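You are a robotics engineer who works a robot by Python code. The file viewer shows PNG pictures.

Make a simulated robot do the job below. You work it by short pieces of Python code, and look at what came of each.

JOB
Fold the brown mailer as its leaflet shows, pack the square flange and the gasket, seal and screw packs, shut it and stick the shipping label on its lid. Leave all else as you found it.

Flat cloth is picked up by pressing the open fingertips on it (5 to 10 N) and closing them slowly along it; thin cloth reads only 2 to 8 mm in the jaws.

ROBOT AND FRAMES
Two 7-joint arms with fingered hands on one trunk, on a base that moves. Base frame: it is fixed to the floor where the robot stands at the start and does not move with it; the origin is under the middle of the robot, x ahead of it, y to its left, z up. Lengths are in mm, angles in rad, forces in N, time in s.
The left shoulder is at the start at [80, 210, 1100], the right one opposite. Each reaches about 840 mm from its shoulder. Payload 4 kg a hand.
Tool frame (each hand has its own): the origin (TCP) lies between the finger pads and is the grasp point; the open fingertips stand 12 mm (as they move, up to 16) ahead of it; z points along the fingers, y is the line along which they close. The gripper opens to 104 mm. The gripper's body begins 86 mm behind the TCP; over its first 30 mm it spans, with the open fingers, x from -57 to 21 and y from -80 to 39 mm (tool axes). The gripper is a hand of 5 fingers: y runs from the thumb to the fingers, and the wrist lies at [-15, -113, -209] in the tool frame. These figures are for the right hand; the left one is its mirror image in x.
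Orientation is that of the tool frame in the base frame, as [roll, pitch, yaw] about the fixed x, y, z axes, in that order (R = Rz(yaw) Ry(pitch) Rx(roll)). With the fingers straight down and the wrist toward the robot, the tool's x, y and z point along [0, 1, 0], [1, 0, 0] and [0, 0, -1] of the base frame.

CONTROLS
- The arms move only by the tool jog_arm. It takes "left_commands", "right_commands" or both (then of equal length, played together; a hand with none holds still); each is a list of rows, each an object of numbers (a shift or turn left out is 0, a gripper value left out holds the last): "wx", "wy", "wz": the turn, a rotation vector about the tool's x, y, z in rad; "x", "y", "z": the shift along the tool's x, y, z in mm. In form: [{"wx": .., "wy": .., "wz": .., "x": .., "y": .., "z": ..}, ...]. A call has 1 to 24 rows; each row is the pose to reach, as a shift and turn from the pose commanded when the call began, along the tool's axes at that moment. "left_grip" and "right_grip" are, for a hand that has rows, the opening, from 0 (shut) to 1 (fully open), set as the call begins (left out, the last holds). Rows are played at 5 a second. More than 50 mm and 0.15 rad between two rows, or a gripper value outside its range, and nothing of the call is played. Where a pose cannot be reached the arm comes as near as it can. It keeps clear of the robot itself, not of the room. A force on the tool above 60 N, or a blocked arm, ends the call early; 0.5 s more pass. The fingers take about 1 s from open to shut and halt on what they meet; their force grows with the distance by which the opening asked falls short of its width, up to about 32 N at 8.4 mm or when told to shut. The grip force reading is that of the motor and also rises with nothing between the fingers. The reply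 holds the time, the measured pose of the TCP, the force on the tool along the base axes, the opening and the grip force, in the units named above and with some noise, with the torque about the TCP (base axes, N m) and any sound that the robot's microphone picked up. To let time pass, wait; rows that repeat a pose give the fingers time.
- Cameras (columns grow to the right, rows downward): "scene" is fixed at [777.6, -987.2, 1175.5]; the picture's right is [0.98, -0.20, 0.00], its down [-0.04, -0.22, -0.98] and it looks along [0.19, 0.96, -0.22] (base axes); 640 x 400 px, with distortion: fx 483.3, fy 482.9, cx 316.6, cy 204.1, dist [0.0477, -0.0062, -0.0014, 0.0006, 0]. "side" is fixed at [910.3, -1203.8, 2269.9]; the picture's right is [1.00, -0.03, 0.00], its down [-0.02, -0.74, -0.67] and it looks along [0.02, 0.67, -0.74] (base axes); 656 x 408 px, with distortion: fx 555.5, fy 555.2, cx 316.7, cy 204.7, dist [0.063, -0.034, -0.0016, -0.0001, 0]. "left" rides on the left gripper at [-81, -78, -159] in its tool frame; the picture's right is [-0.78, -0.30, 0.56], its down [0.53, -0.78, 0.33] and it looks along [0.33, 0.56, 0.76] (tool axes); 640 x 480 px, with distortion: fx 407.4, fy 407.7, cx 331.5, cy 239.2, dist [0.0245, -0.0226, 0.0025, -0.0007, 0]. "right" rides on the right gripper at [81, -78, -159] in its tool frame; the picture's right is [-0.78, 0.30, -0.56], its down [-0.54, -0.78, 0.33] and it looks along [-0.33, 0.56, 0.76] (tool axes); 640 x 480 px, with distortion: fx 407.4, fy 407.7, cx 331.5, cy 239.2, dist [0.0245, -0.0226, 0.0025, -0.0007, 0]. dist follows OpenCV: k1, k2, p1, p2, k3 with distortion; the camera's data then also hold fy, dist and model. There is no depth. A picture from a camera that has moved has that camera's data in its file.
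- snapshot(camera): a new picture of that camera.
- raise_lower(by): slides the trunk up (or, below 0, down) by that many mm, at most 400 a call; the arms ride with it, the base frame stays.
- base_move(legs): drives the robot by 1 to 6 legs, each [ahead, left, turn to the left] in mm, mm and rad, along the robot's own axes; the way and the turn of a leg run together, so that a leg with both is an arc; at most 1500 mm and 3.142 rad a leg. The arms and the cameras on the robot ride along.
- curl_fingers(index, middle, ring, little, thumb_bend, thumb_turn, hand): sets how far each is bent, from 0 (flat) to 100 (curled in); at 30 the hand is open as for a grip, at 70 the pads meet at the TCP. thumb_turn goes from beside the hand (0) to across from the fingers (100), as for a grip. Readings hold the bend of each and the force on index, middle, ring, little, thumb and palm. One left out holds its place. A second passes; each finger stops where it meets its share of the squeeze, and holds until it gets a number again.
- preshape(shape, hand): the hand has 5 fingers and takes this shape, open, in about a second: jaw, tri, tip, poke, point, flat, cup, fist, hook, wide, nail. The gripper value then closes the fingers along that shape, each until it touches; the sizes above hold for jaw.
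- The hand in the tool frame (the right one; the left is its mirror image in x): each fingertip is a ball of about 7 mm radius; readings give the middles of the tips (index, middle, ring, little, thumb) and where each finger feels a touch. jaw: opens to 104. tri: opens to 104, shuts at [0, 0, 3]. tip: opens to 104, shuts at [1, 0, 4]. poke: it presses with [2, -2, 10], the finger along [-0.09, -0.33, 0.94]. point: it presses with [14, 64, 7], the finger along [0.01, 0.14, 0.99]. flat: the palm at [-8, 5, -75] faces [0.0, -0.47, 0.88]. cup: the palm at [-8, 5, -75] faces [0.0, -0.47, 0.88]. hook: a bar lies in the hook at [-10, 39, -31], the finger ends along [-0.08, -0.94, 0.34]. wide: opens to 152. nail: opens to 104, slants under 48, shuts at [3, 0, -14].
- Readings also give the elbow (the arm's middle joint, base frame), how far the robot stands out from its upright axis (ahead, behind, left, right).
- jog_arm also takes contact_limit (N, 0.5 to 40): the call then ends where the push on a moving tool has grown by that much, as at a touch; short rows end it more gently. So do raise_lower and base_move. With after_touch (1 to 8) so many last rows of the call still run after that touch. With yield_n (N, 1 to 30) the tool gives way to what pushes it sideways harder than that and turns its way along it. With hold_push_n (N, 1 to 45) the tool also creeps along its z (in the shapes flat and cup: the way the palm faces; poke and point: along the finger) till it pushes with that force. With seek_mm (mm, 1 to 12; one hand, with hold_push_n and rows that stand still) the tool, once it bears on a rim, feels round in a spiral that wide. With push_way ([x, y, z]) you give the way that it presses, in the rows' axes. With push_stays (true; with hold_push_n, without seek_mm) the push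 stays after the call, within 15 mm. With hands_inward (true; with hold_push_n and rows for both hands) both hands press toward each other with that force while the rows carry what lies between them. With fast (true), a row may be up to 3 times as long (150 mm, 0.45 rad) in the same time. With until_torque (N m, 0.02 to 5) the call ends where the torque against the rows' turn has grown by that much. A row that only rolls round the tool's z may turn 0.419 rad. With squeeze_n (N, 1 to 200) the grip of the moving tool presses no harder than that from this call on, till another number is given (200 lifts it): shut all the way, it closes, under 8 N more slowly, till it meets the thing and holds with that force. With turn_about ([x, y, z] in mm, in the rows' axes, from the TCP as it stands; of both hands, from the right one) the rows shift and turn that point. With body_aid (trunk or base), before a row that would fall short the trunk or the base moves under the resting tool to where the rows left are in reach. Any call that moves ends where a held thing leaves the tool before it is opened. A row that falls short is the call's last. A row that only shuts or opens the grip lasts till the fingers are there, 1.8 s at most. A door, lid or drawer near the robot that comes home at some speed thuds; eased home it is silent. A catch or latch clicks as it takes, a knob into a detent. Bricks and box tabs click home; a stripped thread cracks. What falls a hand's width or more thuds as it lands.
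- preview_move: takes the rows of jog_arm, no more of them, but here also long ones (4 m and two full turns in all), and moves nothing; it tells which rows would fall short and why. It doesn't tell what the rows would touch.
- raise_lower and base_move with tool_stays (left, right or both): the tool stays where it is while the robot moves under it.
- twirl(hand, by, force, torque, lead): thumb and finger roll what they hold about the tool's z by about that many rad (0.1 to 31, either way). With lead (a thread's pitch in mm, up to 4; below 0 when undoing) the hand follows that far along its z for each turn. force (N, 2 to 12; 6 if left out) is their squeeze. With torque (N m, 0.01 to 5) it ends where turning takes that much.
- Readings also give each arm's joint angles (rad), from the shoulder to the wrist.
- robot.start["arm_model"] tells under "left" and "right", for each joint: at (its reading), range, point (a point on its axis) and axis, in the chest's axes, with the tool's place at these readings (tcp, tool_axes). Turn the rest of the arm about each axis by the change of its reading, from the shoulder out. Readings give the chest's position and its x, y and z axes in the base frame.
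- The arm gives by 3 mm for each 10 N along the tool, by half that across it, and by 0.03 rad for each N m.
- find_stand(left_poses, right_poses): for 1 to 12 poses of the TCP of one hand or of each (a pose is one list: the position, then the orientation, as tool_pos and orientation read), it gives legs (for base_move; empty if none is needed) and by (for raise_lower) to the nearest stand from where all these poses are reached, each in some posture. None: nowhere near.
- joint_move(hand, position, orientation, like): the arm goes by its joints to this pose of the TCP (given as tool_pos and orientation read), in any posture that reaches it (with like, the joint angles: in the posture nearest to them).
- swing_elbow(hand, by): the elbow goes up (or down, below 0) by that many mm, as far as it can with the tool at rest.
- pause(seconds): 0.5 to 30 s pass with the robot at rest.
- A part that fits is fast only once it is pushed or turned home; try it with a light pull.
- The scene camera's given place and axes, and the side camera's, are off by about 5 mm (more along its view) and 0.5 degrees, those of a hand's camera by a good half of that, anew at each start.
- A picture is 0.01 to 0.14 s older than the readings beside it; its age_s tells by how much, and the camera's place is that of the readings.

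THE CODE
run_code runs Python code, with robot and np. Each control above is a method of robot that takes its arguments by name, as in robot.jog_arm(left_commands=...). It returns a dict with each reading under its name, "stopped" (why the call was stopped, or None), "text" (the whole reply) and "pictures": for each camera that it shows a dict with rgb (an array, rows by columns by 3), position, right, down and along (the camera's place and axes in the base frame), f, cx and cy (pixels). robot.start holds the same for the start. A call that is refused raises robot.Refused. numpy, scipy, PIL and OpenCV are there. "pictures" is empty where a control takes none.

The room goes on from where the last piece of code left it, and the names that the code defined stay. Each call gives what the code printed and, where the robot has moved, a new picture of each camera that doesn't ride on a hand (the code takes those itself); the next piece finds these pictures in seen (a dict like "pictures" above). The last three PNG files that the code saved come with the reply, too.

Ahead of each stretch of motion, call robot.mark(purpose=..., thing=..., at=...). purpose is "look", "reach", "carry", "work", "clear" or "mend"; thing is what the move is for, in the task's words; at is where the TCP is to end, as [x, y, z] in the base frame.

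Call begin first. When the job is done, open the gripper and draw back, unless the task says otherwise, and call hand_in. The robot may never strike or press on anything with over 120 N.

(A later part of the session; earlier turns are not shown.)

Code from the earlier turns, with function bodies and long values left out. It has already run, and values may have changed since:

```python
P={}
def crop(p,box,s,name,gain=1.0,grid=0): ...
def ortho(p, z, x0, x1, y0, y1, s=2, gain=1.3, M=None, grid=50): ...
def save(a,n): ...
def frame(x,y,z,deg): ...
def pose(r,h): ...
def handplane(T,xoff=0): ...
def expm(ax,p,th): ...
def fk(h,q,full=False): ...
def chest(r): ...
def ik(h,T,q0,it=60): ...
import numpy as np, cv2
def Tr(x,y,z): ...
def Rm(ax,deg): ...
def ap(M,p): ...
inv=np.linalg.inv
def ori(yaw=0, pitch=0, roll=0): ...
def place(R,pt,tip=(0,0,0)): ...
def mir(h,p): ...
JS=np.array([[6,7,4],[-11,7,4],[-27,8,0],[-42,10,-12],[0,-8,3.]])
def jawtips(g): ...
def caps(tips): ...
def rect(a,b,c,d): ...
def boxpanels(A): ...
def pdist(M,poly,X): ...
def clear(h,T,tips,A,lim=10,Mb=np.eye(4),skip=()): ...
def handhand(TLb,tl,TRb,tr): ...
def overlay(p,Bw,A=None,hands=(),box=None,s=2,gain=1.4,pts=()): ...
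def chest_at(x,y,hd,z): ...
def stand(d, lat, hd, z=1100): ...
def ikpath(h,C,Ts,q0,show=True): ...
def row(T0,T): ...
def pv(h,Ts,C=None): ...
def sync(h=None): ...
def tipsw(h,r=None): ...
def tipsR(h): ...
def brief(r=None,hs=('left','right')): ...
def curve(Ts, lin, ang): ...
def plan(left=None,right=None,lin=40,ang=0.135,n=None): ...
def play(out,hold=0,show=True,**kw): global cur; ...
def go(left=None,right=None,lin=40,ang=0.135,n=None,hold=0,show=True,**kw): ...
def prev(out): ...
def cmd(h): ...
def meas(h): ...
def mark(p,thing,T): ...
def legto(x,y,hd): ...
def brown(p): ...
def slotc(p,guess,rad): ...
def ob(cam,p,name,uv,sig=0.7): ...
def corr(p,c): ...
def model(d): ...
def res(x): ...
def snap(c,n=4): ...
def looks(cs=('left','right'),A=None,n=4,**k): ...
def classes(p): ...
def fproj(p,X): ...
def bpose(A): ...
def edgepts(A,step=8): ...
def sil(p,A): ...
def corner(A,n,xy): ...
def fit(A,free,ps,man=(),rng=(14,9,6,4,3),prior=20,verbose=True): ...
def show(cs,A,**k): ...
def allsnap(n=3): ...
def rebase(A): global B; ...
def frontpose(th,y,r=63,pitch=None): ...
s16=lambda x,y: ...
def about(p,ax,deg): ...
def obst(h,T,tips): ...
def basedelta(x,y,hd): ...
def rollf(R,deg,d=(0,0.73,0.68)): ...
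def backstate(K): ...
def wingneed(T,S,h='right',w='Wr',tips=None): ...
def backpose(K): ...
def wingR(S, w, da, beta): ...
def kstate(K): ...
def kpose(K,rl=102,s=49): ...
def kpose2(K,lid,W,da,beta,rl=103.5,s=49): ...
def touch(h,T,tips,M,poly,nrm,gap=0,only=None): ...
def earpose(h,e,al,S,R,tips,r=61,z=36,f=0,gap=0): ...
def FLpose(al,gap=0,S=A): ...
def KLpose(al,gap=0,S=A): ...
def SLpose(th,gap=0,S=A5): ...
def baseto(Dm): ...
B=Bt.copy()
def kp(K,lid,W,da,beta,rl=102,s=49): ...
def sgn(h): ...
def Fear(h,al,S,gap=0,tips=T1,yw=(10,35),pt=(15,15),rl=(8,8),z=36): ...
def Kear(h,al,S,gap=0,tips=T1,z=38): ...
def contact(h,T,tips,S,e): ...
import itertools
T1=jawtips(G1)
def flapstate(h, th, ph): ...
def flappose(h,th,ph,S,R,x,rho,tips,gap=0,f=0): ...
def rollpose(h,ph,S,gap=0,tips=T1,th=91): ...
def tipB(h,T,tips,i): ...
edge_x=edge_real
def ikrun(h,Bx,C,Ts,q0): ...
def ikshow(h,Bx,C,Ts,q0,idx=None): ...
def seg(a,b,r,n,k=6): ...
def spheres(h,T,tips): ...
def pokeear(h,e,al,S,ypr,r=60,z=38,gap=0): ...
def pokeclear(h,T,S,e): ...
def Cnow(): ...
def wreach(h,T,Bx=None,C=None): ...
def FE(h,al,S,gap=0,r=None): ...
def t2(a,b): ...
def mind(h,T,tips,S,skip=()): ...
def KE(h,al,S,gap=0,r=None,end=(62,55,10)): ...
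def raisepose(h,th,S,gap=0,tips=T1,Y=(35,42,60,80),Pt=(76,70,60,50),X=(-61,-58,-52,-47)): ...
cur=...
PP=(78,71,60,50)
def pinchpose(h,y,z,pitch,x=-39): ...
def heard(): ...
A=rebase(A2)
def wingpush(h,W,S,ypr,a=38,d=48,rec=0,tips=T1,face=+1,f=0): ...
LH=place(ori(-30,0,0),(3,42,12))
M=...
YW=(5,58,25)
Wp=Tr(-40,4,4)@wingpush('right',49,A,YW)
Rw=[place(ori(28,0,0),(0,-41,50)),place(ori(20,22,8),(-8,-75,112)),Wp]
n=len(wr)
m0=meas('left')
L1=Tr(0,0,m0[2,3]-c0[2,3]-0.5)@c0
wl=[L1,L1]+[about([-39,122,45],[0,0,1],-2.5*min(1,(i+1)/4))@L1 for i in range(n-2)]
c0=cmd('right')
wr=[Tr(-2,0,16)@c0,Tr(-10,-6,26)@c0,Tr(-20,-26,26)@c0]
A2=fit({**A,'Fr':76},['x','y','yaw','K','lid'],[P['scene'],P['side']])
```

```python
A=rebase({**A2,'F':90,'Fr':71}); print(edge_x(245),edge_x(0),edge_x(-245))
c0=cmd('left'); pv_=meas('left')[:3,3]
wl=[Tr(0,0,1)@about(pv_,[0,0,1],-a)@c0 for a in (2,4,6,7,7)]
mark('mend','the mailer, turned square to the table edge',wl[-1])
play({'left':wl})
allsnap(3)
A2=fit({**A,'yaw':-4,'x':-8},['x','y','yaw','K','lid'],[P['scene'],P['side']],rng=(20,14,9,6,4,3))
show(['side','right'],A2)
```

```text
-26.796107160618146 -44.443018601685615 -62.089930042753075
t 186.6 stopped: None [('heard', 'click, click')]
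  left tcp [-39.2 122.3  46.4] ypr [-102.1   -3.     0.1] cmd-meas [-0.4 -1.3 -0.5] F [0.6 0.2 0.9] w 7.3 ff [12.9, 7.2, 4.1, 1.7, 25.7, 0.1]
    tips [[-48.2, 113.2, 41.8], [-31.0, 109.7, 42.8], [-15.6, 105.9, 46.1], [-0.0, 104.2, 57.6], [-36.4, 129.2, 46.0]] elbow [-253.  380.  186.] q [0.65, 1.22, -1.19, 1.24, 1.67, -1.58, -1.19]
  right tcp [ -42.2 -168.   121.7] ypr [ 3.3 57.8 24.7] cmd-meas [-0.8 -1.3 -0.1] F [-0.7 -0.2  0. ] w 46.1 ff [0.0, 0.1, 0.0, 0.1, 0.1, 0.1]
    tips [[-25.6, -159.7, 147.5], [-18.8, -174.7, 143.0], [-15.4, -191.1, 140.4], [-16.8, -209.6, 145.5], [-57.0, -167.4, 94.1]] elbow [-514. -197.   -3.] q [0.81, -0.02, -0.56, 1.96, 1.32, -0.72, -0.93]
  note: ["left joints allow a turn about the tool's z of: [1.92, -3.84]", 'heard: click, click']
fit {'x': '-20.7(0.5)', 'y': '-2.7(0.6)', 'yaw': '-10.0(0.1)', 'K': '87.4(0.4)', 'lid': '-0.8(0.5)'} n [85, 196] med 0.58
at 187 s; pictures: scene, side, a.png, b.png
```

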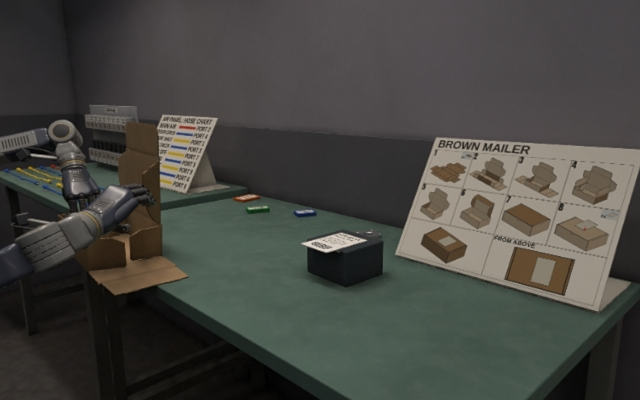

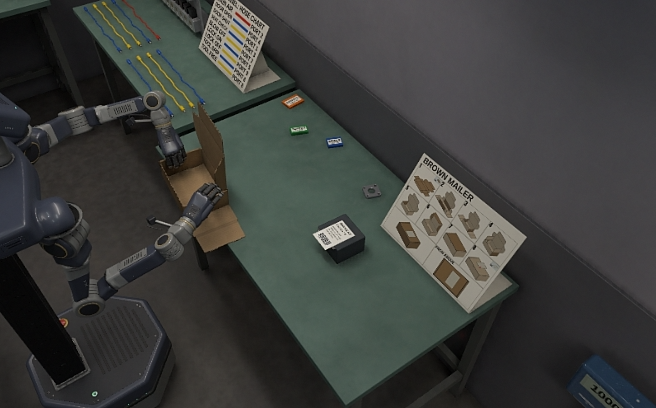

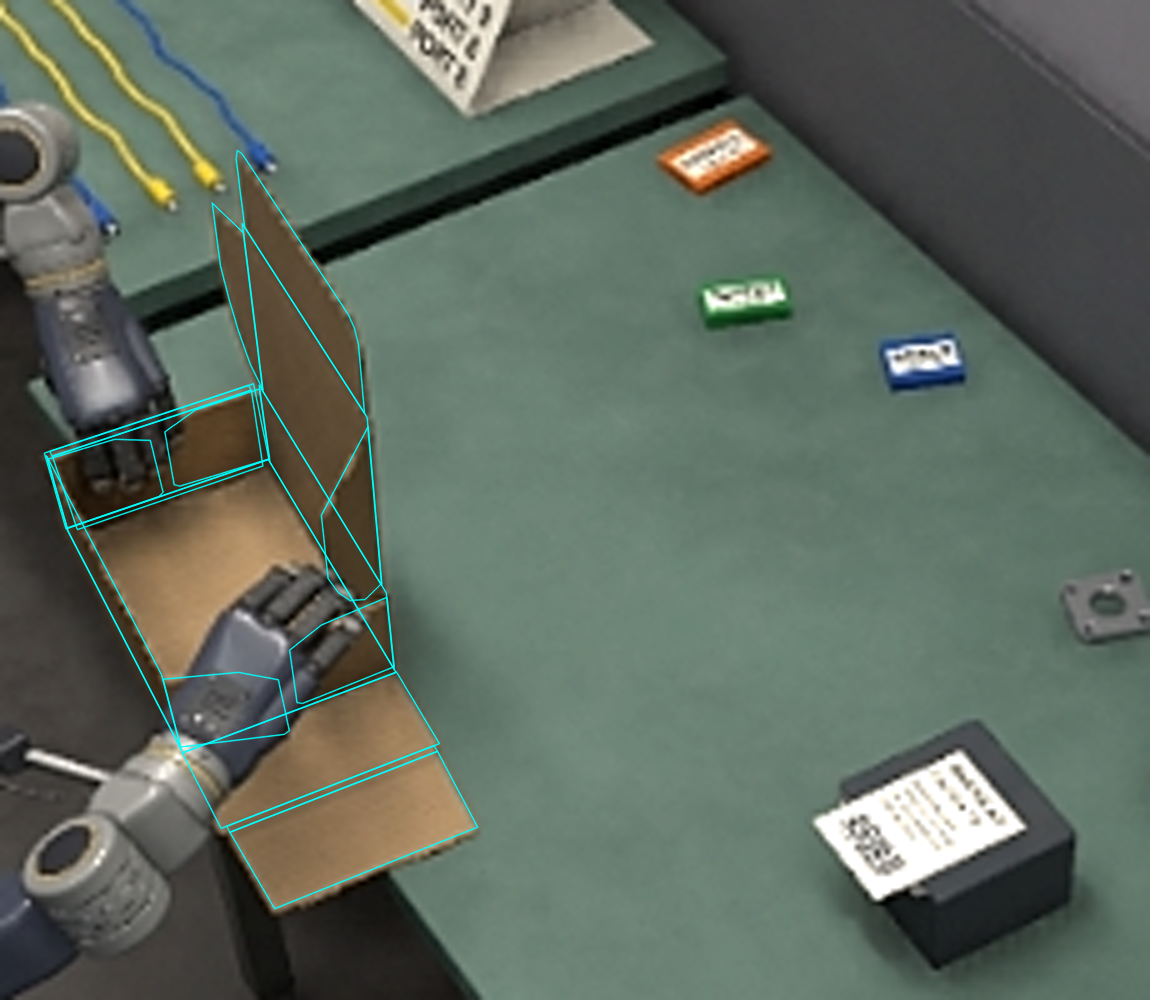

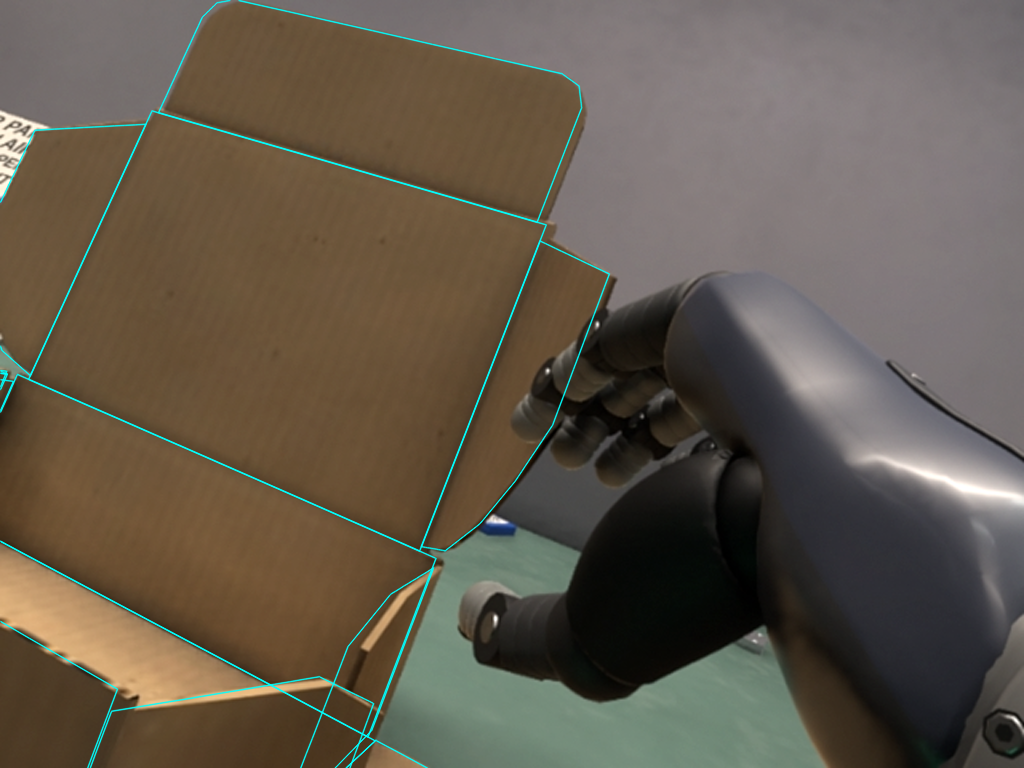

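```python
A=rebase({**A2,'F':89}); print(edge_x(126),edge_x(0),edge_x(-126),edge_x(-245),np.rad2deg(np.arctan2(B[1,0],B[0,0])),ap(inv(B),Cnow()[:3,3]))
allsnap(8)
crop(P['side'],(155,145,225,205),14,'a.png',gain=1.6)
crop(P['right'],(0,200,200,400),5,'b.png',gain=1.8)
XR=(-50,-48,-42,-38)
def rollpose(h,ph,S,gap=0,tips=T1,th=91,x=-45):
    s=-sgn(h); I=lambda v: np.interp(ph,[8,45,90,120,135],v)
    return flappose(h,th,ph,S,ori(-s*I((80,88,90,90,90)),I((50,48,37,28,20))),x,I((34,35,36,37,37)),tips,gap)
for Y in ((20,32,55,80),(35,42,60,80)):
    PL=[place(ori(10,58,20),(-100,-200,80)),place(ori(Y[0],70,0),(-135,-245,-8))]+[raisepose('right',t,A,Y=Y,Pt=PP,X=XR) for t in (0,15,30,45,60,75,90)]+[rollpose('right',p,A,x=-38) for p in (45,90,120)]+[pinchpose('right',122,44,2,x=-32)]
    ikshow('right',B,Cnow(),PL,cur['right_joint angles'],idx=(0,1,2,4,8,12))
    print([mind('right',T,T1,{**A,'Wr':0,'Fr':88,'Sr':t,'Ir':8 if t else 0},skip=('Ir',)) for T,t in zip(PL[2:9],(0,15,30,45,60,75,90))])
    print(pv('right',[B@T for T in PL])['text'])
```

```text
-37.00067929379112 -23.98259495202269 -10.964510610254258 1.330346823638152 27.145639384922614 [-529.8  -89.6  296.1]
   0 [0.91, -0.58, -0.29, 2.16, 1.52, -1.0, -1.42] err 0 0.00 elbowB [-559. -166.   56.] wrist/chest [ 195. -259. -211.]
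   1 [1.01, -0.63, -0.1, 1.76, 1.97, -1.32, -2.13] err 0 0.00 elbowB [-550. -142.   65.] wrist/chest [ 147. -270. -339.]
   2 [1.1, -0.29, -0.39, 1.25, 2.2, -1.32, -2.41] err 0 0.00 elbowB [-490. -208.   14.] wrist/chest [ 230. -285. -430.]
   4 [0.98, -0.27, -0.27, 1.66, 1.9, -1.23, -1.88] err 0 0.00 elbowB [-496. -218.   12.] wrist/chest [ 245. -327. -314.]
   8 [0.69, 0.46, -0.42, 1.52, 1.69, -1.53, -1.2] err 0 0.00 elbowB [-334. -358.   19.] wrist/chest [ 429. -349. -152.]
   12 [0.5, 0.85, -0.76, 1.48, 1.22, -1.67, -0.86] err 0 0.00 elbowB [-231. -381.   89.] wrist/chest [ 490. -215.  -47.]
[(37.1, 'Tr', 'index2'), (34.0, 'table', 'ring3'), (29.9, 'Tr', 'index3'), (27.6, 'Tr', 'index3'), (26.8, 'Tr', 'index3'), (26.8, 'Tr', 'index3'), (26.8, 'Tr', 'index3')]
every row is in reach
right fingertips at the last pose, as now bent (base frame): [[518.0, 121.0, 843.0], [533.0, 129.0, 843.0], [547.0, 136.0, 847.0], [560.0, 144.0, 859.0], [551.0, 69.0, 842.0]]
   0 [0.91, -0.58, -0.29, 2.16, 1.52, -1.0, -1.42] err 0 0.00 elbowB [-559. -166.   56.] wrist/chest [ 195. -259. -211.]
   1 [0.92, -0.43, -0.02, 1.68, 1.9, -1.5, -1.93] err 0 0.00 elbowB [-527. -188.   31.] wrist/chest [ 172. -326. -339.]
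   2 [0.92, -0.09, -0.24, 1.12, 2.13, -1.47, -2.24] err 0 0.00 elbowB [-463. -259.   -1.] wrist/chest [ 257. -341. -434.]
   4 [0.9, -0.12, -0.2, 1.57, 1.9, -1.36, -1.77] err 0 0.00 elbowB [-470. -252.    1.] wrist/chest [ 270. -361. -312.]
   8 [0.66, 0.45, -0.39, 1.52, 1.68, -1.54, -1.2] err 0 0.00 elbowB [-333. -354.   18.] wrist/chest [ 429. -349. -152.]
   12 [0.48, 0.84, -0.73, 1.48, 1.19, -1.69, -0.87] err 0 0.00 elbowB [-232. -376.   86.] wrist/chest [ 490. -215.  -47.]
[(29.7, 'table', 'ring3'), (27.5, 'table', 'ring3'), (29.0, 'Tr', 'index3'), (27.3, 'Tr', 'index3'), (26.8, 'Tr', 'index3'), (26.8, 'Tr', 'index3'), (26.8, 'Tr', 'index3')]
every row is in reach
right fingertips at the last pose, as now bent (base frame): [[518.0, 121.0, 843.0], [533.0, 129.0, 843.0], [547.0, 136.0, 847.0], [560.0, 144.0, 859.0], [551.0, 69.0, 842.0]]
at 187 s; pictures: scene, side, a.png, b.png
```

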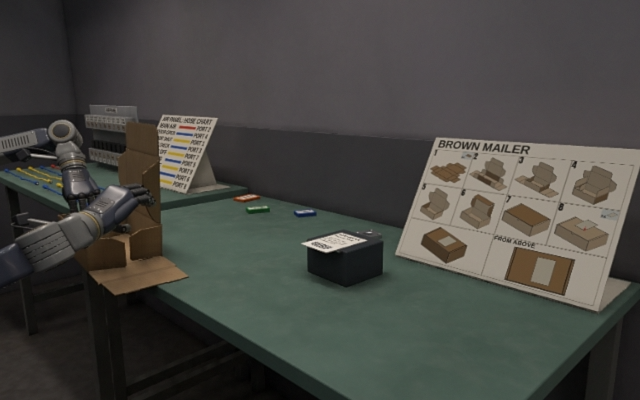

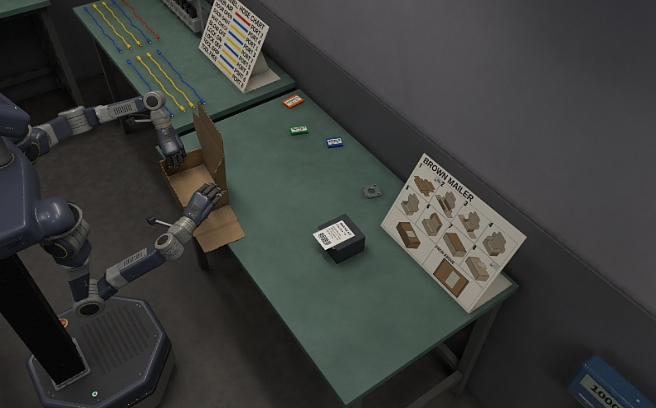

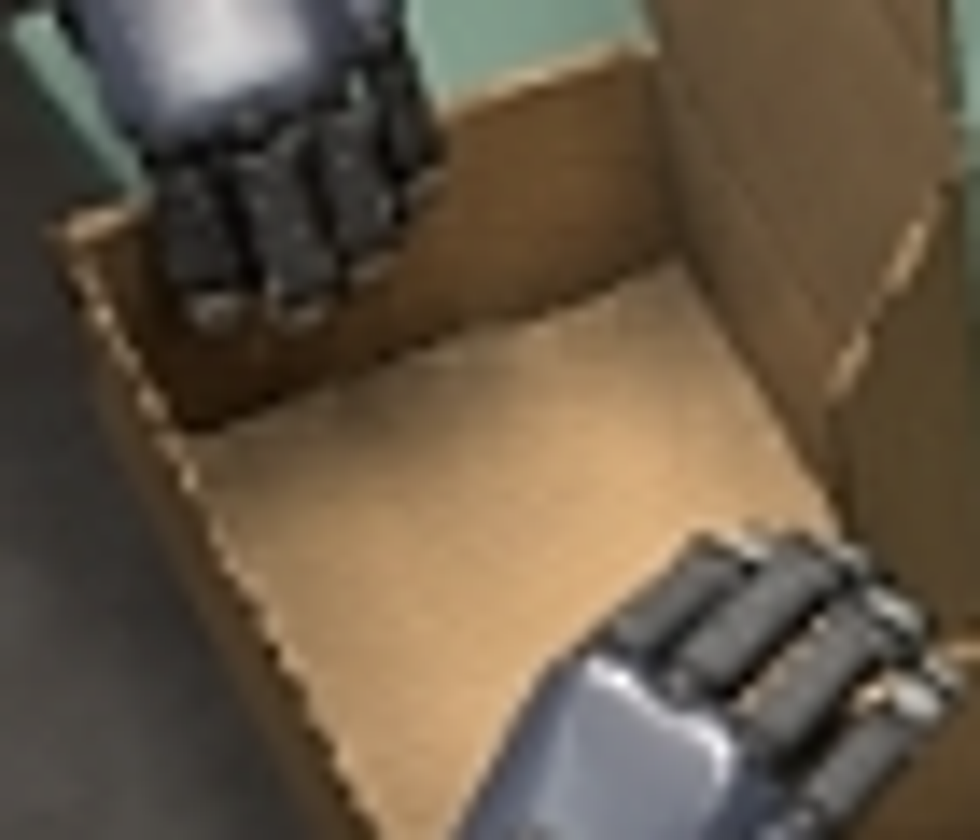

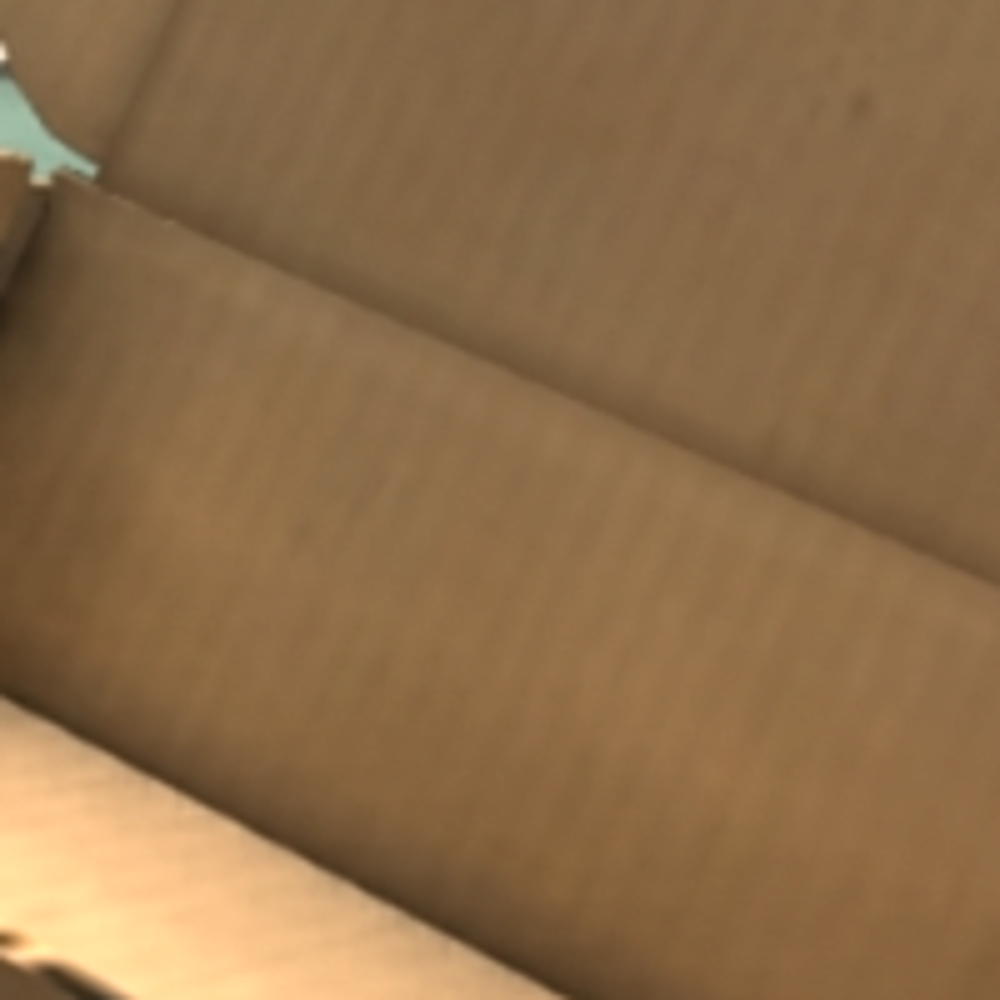

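```python
def okpath(h,Ts,tips,S,lim=4,skip=(),other=None):
    m=[mind(h,T,tips,S,skip=skip) for T in Ts]; print(h,[x[0] for x in m],min(m))
    if other is not None:
        hh=[handhand(T,tips,other[0],other[1])[0] if h=='left' else handhand(other[0],other[1],T,tips)[0] for T in Ts]; print(' hands',min(hh)); assert min(hh)>15
    assert min(m)[0]>=lim
G2=jawtips(0.25)
m0=meas('left')
up=Tr(0,0,52)@m0
LH=place(ori(-60,0,0),(18,38,3.0))
wl=plan(left=[Tr(0,0,26)@m0,up,place(ori(-80,-1,0),(-15,88,100)),place(ori(-64,0,0),(12,44,72)),Tr(0,0,37)@LH],lin=32)['left']
okpath('left',wl,G2,A,lim=2,other=(meas('right'),T1))
okpath('left',[Tr(0,0,z)@LH for z in (20,10)],JS,A,skip=('base',),lim=2)
mark('clear','left side wall of the mailer',up)
play({'left':[Tr(0,0,-2)@cmd('left')]},left_grip=0.25); print(heard())
assert cur['left_grip_width']>22
mark('reach','floor panel of the mailer, to hold it',LH)
play({'left':wl})
allsnap(3)
A2=fit(A,['x','y','yaw','K','lid'],[P['scene'],P['side']])
show(['side','left'],A2)
```

```text
left [6.0, 16.5, 12.9, 20.1, 18.2, 6.4, -1.0] (-1.0, 'lid', 'little1')
 hands 146.2
Traceback (most recent call last):
  File "code104", line 11, in <module>
    okpath('left',wl,G2,A,lim=2,other=(meas('right'),T1))
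    ~~~~~~^^^^^^^^^^^^^^^^^^^^^^^^^^^^^^^^^^^^^^^^^^^^^^^
  File "code104", line 5, in okpath
    assert min(m)[0]>=lim
           ^^^^^^^^^^^^^^
AssertionError
at 187 s; pictures: none, as the robot has not moved
```

```python
LH=place(ori(-50,0,0),(6,40,3.0))
wl=plan(left=[Tr(0,0,26)@m0,up,place(ori(-76,-1,0),(-20,88,100)),place(ori(-55,0,0),(0,46,72)),Tr(0,0,37)@LH],lin=32)['left']
okpath('left',wl,G2,A,lim=4,other=(meas('right'),T1))
okpath('left',[Tr(0,0,z)@LH for z in (20,12)],JS,A,skip=('base',),lim=2)
mark('clear','left side wall of the mailer',up)
play({'left':[Tr(0,0,-2)@cmd('left')]},left_grip=0.25); print(heard())
assert cur['left_grip_width']>22
mark('reach','floor panel of the mailer, to hold it',LH)
play({'left':wl})
allsnap(3)
A2=fit(A,['x','y','yaw','K','lid'],[P['scene'],P['side']])
show(['side','left'],A2)
```

```text
left [6.0, 16.5, 12.9, 15.9, 24.8, 25.4, 17.6, 10.4] (6.0, 'Sl', 'thumb3')
 hands 149.4
left [13.3, 5.3] (5.3, 'table', 'index3')
t 187.3 stopped: None [('heard', 'click, click')]
  left tcp [-40.5 119.1  44.3] ypr [-91.9  -2.9   0.1] cmd-meas [ 0.4 -0.5 -0.4] F [1.8 0.8 0.9] w 15.8 ff [0.0, 0.0, 0.0, 0.1, 0.1, 0.0]
    tips [[-47.8, 104.6, 40.5], [-30.0, 103.4, 40.3], [-12.8, 103.9, 45.1], [2.1, 105.5, 55.9], [-39.1, 129.9, 43.0]] elbow [-292.  339.  186.] q [0.65, 1.22, -1.19, 1.24, 1.66, -1.58, -1.19]
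  right tcp [   7.7 -166.4  121.6] ypr [13.3 57.8 24.7] cmd-meas [-0.6 -1.5 -0. ] F [-0.1 -0.5 -0.2] w 46.1 ff [0.0, 0.1, 0.0, 0.0, 0.0, 0.0]
    tips [[22.5, -155.4, 147.4], [31.9, -168.9, 142.9], [38.1, -184.5, 140.3], [39.9, -202.9, 145.4], [-7.0, -168.3, 94.0]] elbow [-452. -277.   -3.] q [0.81, -0.02, -0.56, 1.96, 1.32, -0.72, -0.93]
  note: ["left joints allow a turn about the tool's z of: [1.92, -3.84]", 'heard: click, click']
['heard: click, click']
Traceback (most recent call last):
  File "code105", line 7, in <module>
    assert cur['left_grip_width']>22
           ^^^^^^^^^^^^^^^^^^^^^^^^^
AssertionError
at 187 s; pictures: scene, side
```

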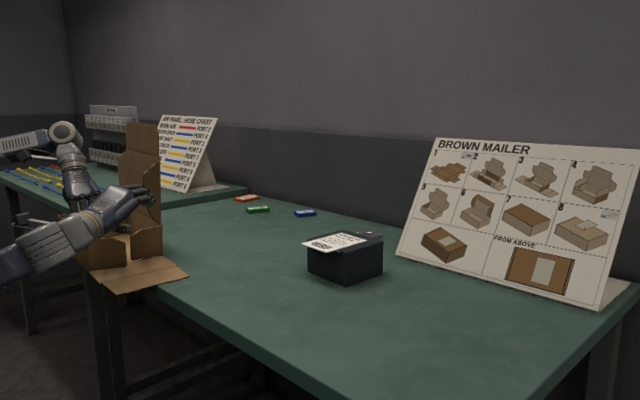

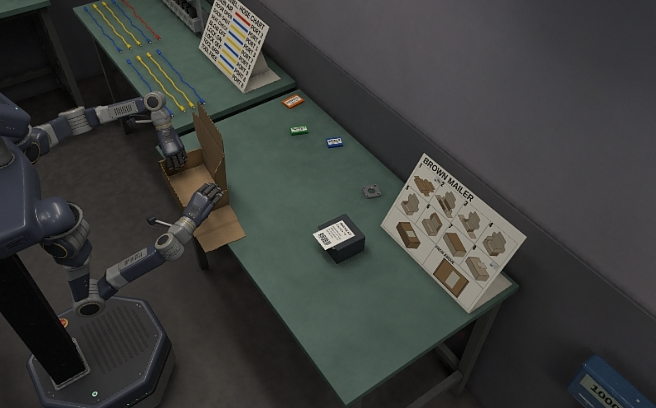

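```python
play({'left':wl})
allsnap(4)
A2=fit(A,['x','y','yaw','K','lid'],[P['scene'],P['side']])
show(['side','left','right'],A2)
```

```text
t 189.6 stopped: None []
  left tcp [ 4.6 42.3 39.2] ypr [-50.1   0.3  -0.3] cmd-meas [ 1.4 -2.3  0.8] F [0.1 0.8 0.3] w 25.6 ff [0.1, 0.0, 0.1, 0.0, 0.1, 0.0]
    tips [[12.3, 23.1, 35.3], [26.0, 34.3, 34.6], [39.6, 44.1, 39.1], [52.2, 52.2, 50.9], [-8.1, 59.1, 36.5]] elbow [-284.  324.  176.] q [0.59, 1.18, -1.28, 1.45, 1.3, -1.16, -0.26]
  right tcp [   7.6 -166.5  121.9] ypr [13.3 57.8 24.7] cmd-meas [-0.5 -1.4 -0.3] F [0.5 0.2 0.7] w 46.1 ff [0.0, 0.0, 0.1, 0.1, 0.1, 0.0]
    tips [[22.5, -155.4, 147.7], [31.9, -169.0, 143.2], [38.0, -184.6, 140.6], [39.9, -203.0, 145.7], [-7.1, -168.4, 94.3]] elbow [-452. -281.   -5.] q [0.81, -0.02, -0.56, 1.96, 1.32, -0.72, -0.93]
  note: ["left joints allow a turn about the tool's z of: [1.745, -3.316]"]
fit {'x': '0.5(0.5)', 'y': '-1.3(0.6)', 'yaw': '0.2(0.1)', 'K': '87.9(0.5)', 'lid': '-1.4(0.5)'} n [89, 187] med 0.51
at 190 s; pictures: scene, side, a.png, b.png, c.png
```

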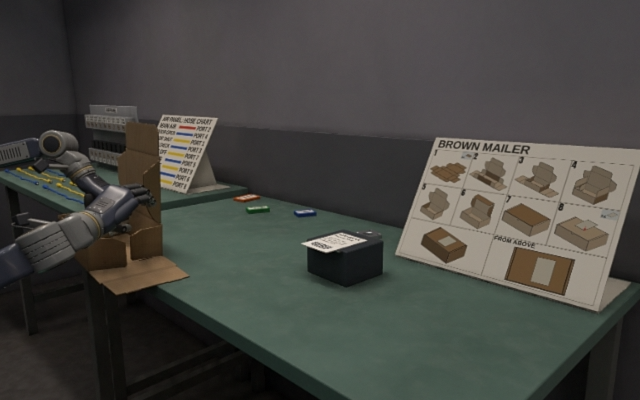

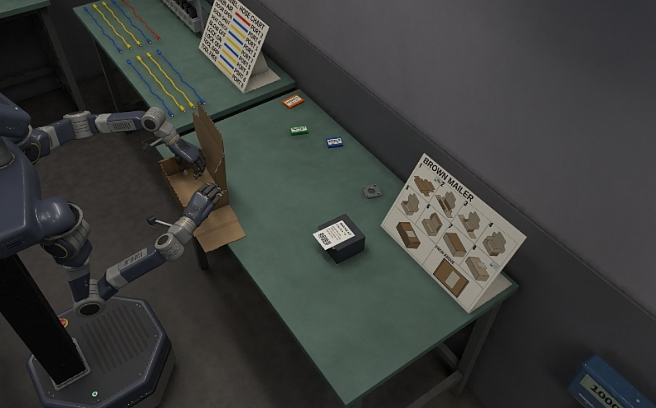

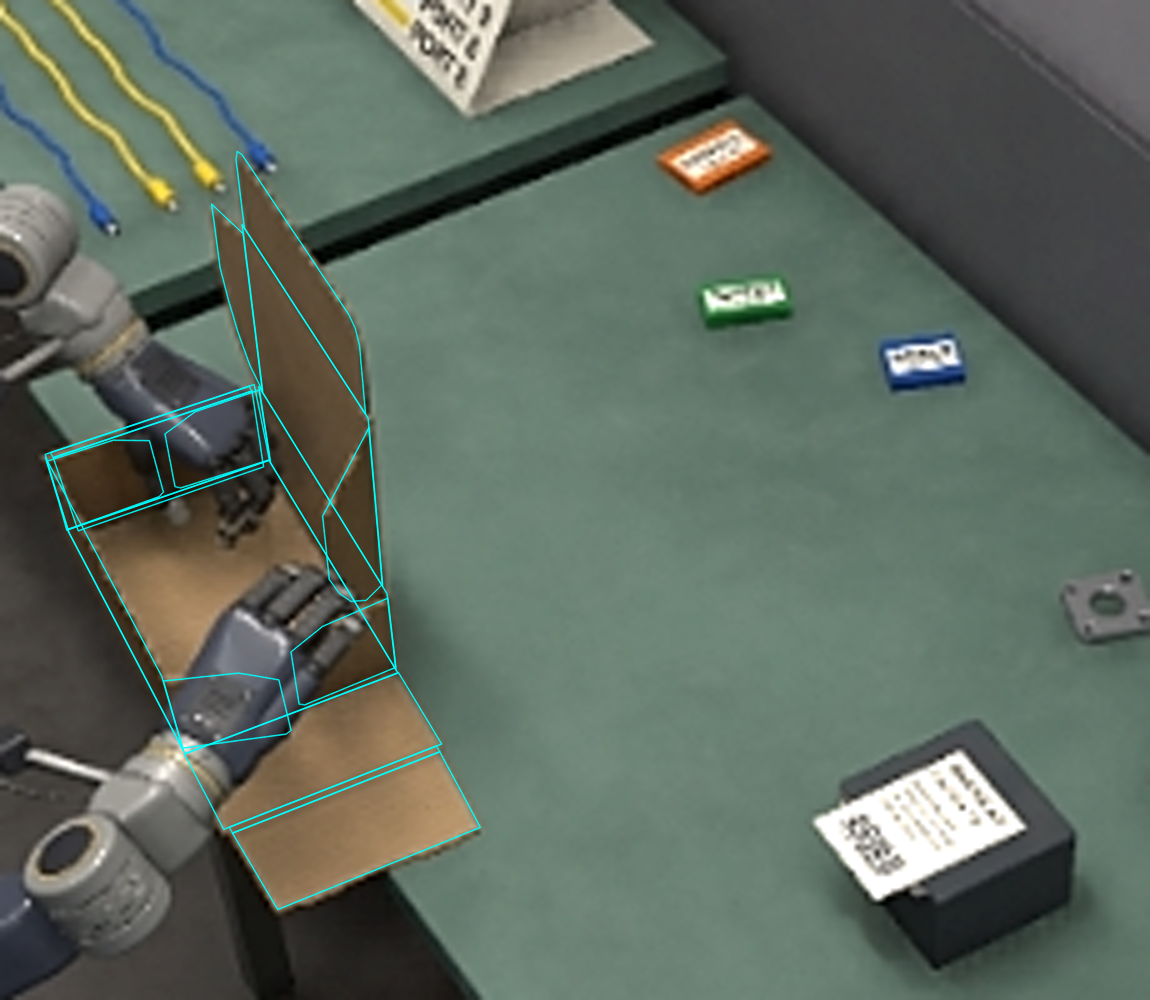

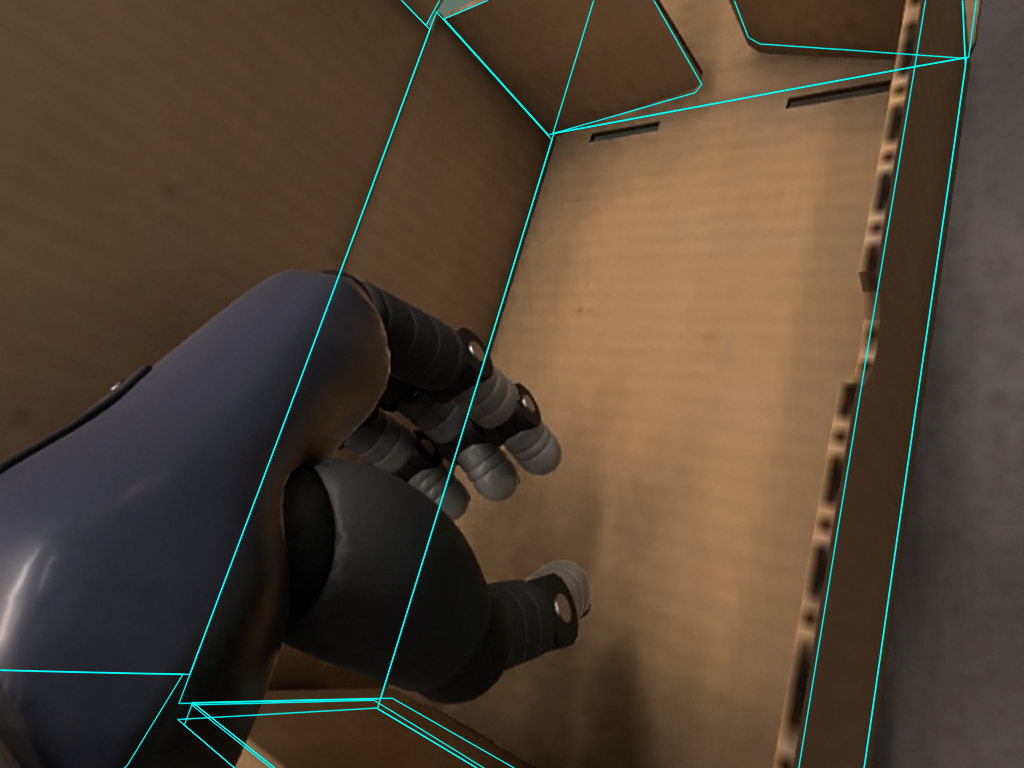

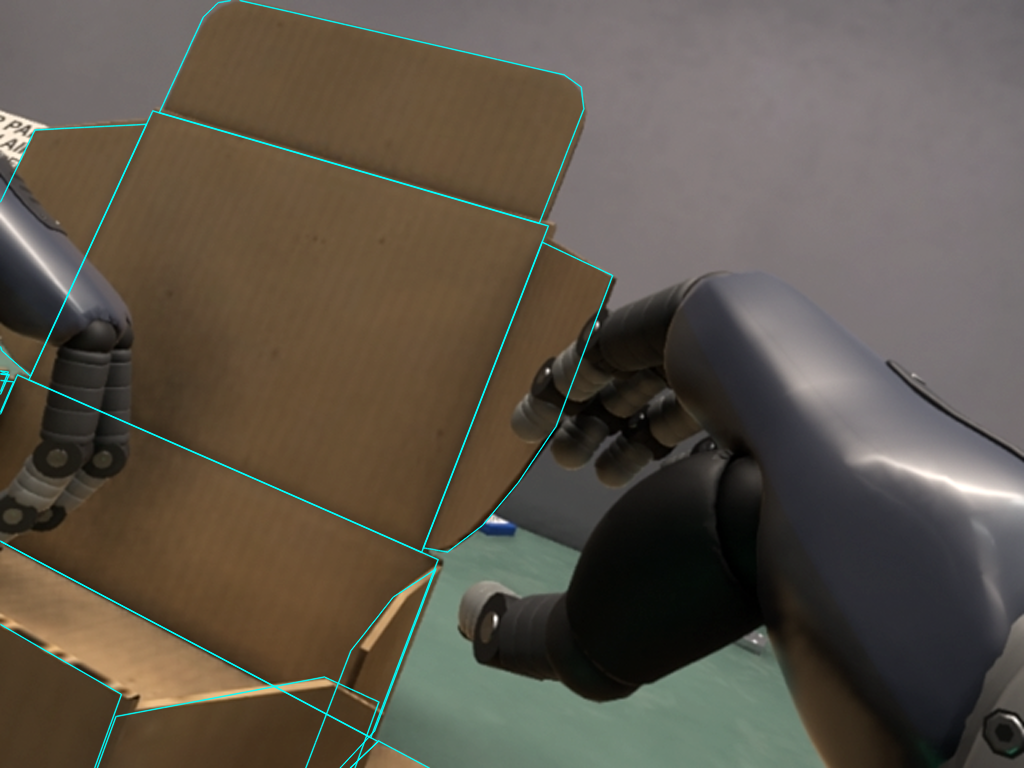

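```python
A=rebase({**A2,'Kr':84})
def wstate(W,k): return {**A,'Wr':W,'K':A['K']-3.5*k,'lid':A['lid']-16*k}
seq=[(49,0,58,-13),(49,0,54,-4),(42,.6,50,0),(28,.85,48,0),(12,1,48,0),(-4,1,48,1),(-17,1,48,3),(-25,1,48,3),(-25,1,48,3),(-16,.7,48,0),(-5,.4,48,-3),(3,.3,48,-16)]
wr=[wingpush('right',W,wstate(W,k),(8,58,25),a=a,d=50,rec=rec) for W,k,a,rec in seq]
for T,(W,k,a,rec) in zip(wr,seq): print(tipB('right',T,T1,0),tipB('right',T,T1,4),mind('right',T,T1,wstate(W,k),skip=('Wr',)),contact('right',T,T1,wstate(W,k),'Wr'))
assert min(mind('right',T,T1,wstate(W,k),skip=('Wr',))[0] for T,(W,k,a,rec) in zip(wr,seq))>3
LH=place(ori(-50,-1,0),(6,40,3.0))
mark('reach','floor panel of the mailer, to hold it',LH)
play({'left':[Tr(0,0,z)@LH for z in (30,24,18,13,8,3,0)]},left_grip=0.0)
assert cur['left_force'][2]>12
mark('mend','right lid wing of the mailer',wr[-1])
play({'right':wr})
allsnap(4)
A2=fit({**A,'Wr':2,'lid':-5},['x','y','yaw','K','lid'],[P['scene'],P['side']])
show(['scene','side','right'],A2)
```

```text
[  29.7 -141.   136.5] [   0.4 -151.1   84.7] (18.8, 'Fr', 'thumb3') ('middle3', [54.0, -62.0, 0.0])
[  38.4 -141.   132.5] [   9.1 -151.1   80.7] (18.6, 'Kr', 'thumb3') ('middle2', [71.0, -69.0, -7.0])
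[  59.9 -146.1  134.4] [  30.6 -156.1   82.7] (20.7, 'Kr', 'thumb3') ('middle2', [67.0, -71.0, -5.0])
[  73.8 -154.8  131.4] [  44.5 -164.8   79.6] (28.9, 'Kr', 'thumb3') ('middle2', [63.0, -71.0, 1.0])
[  88.7 -161.7  127.1] [  59.3 -171.7   75.3] (36.8, 'Kr', 'thumb3') ('middle3', [53.0, -65.0, -0.0])
[ 102.3 -165.   121.7] [  73.  -175.    69.9] (41.5, 'Kr', 'thumb3') ('middle3', [48.0, -65.0, -1.0])
[ 114.9 -164.7  117.2] [  85.5 -174.8   65.5] (42.7, 'Kr', 'thumb3') ('index3', [49.0, -51.0, 6.0])
[ 121.2 -163.3  114.5] [  91.9 -173.4   62.8] (41.9, 'Kr', 'thumb3') ('index3', [49.0, -51.0, 6.0])
[ 121.2 -163.3  114.5] [  91.9 -173.4   62.8] (41.9, 'Kr', 'thumb3') ('index3', [49.0, -51.0, 6.0])
[ 105.2 -164.9  119.9] [  75.9 -174.9   68.2] (41.9, 'Kr', 'thumb3') ('middle3', [47.0, -66.0, 3.0])
[  86.7 -165.   123.7] [  57.4 -175.1   71.9] (40.2, 'Kr', 'thumb3') ('middle3', [45.0, -65.0, 3.0])
[  64.7 -164.   125. ] [  35.4 -174.    73.3] (37.0, 'Kr', 'thumb3') ('middle3', [43.0, -64.0, 14.0])
t 191.5 stopped: None []
  left tcp [ 6.8 38.6 11.7] ypr [-49.9  -0.3  -0.1] cmd-meas [-0.8  1.4 -8.7] F [ 0.7 -1.8 17.3] w 0.0 ff [0.1, 0.0, 0.1, 0.0, 0.0, 0.0]
    tips [[1.3, 36.0, 8.5], [17.8, 45.3, 10.1], [30.2, 54.1, 10.8], [43.1, 60.7, 24.1], [11.4, 37.7, 12.8]] elbow [-283.  322.  166.] q [0.58, 1.14, -1.32, 1.41, 1.26, -1.1, -0.27]
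  right tcp [   6.1 -165.6  121.4] ypr [13.  58.  24.8] cmd-meas [-0.1 -1.   0.2] F [ 0.4 -0.4 -0.9] w 46.1 ff [0.0, 0.0, 0.0, 0.0, 0.1, 0.1]
    tips [[20.8, -154.7, 147.3], [30.2, -168.3, 142.8], [36.3, -183.9, 140.2], [38.1, -202.3, 145.3], [-8.5, -167.4, 93.8]] elbow [-454. -278.   -4.] q [0.8, -0.02, -0.56, 1.95, 1.32, -0.72, -0.93]
  note: ["left joints allow a turn about the tool's z of: [1.745, -3.142]"]
t 195.2 stopped: None []
  left tcp [ 7.4 39.2 11.2] ypr [-49.9  -0.4  -0.1] cmd-meas [-1.4  0.8 -8.2] F [-1.3 -1.4 15.3] w 0.0 ff [0.1, 0.1, 0.0, 0.0, 0.1, 0.1]
    tips [[2.5, 36.2, 8.9], [17.4, 44.5, 8.4], [30.7, 54.7, 10.3], [43.7, 61.3, 23.6], [9.8, 38.8, 12.7]] elbow [-283.  322.  166.] q [0.58, 1.14, -1.32, 1.41, 1.26, -1.1, -0.27]
  right tcp [  50.  -171.3  100.2] ypr [ 8.1 58.1 24.7] cmd-meas [-0.5 -1.8  0.1] F [ 0.9  0.1 -0.1] w 45.5 ff [0.0, 0.0, 0.0, 0.0, 0.1, 0.0]
    tips [[64.7, -161.6, 124.0], [73.9, -176.1, 121.6], [78.6, -192.1, 119.0], [78.8, -210.7, 124.1], [35.3, -171.9, 72.6]] elbow [-431. -297.   -1.] q [0.81, 0.07, -0.66, 1.8, 1.36, -0.52, -0.98]
  note: ["right joints allow a turn about the tool's z of: [0.175, -5.585]"]
fit {'x': '21.0(0.7)', 'y': '-9.6(0.5)', 'yaw': '6.6(0.2)', 'K': '95.0(1.2)', 'lid': '-16.7(1.5)'} n [101, 168] med 0.91
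at 195 s; pictures: scene, side, a.png, b.png, c.png
```

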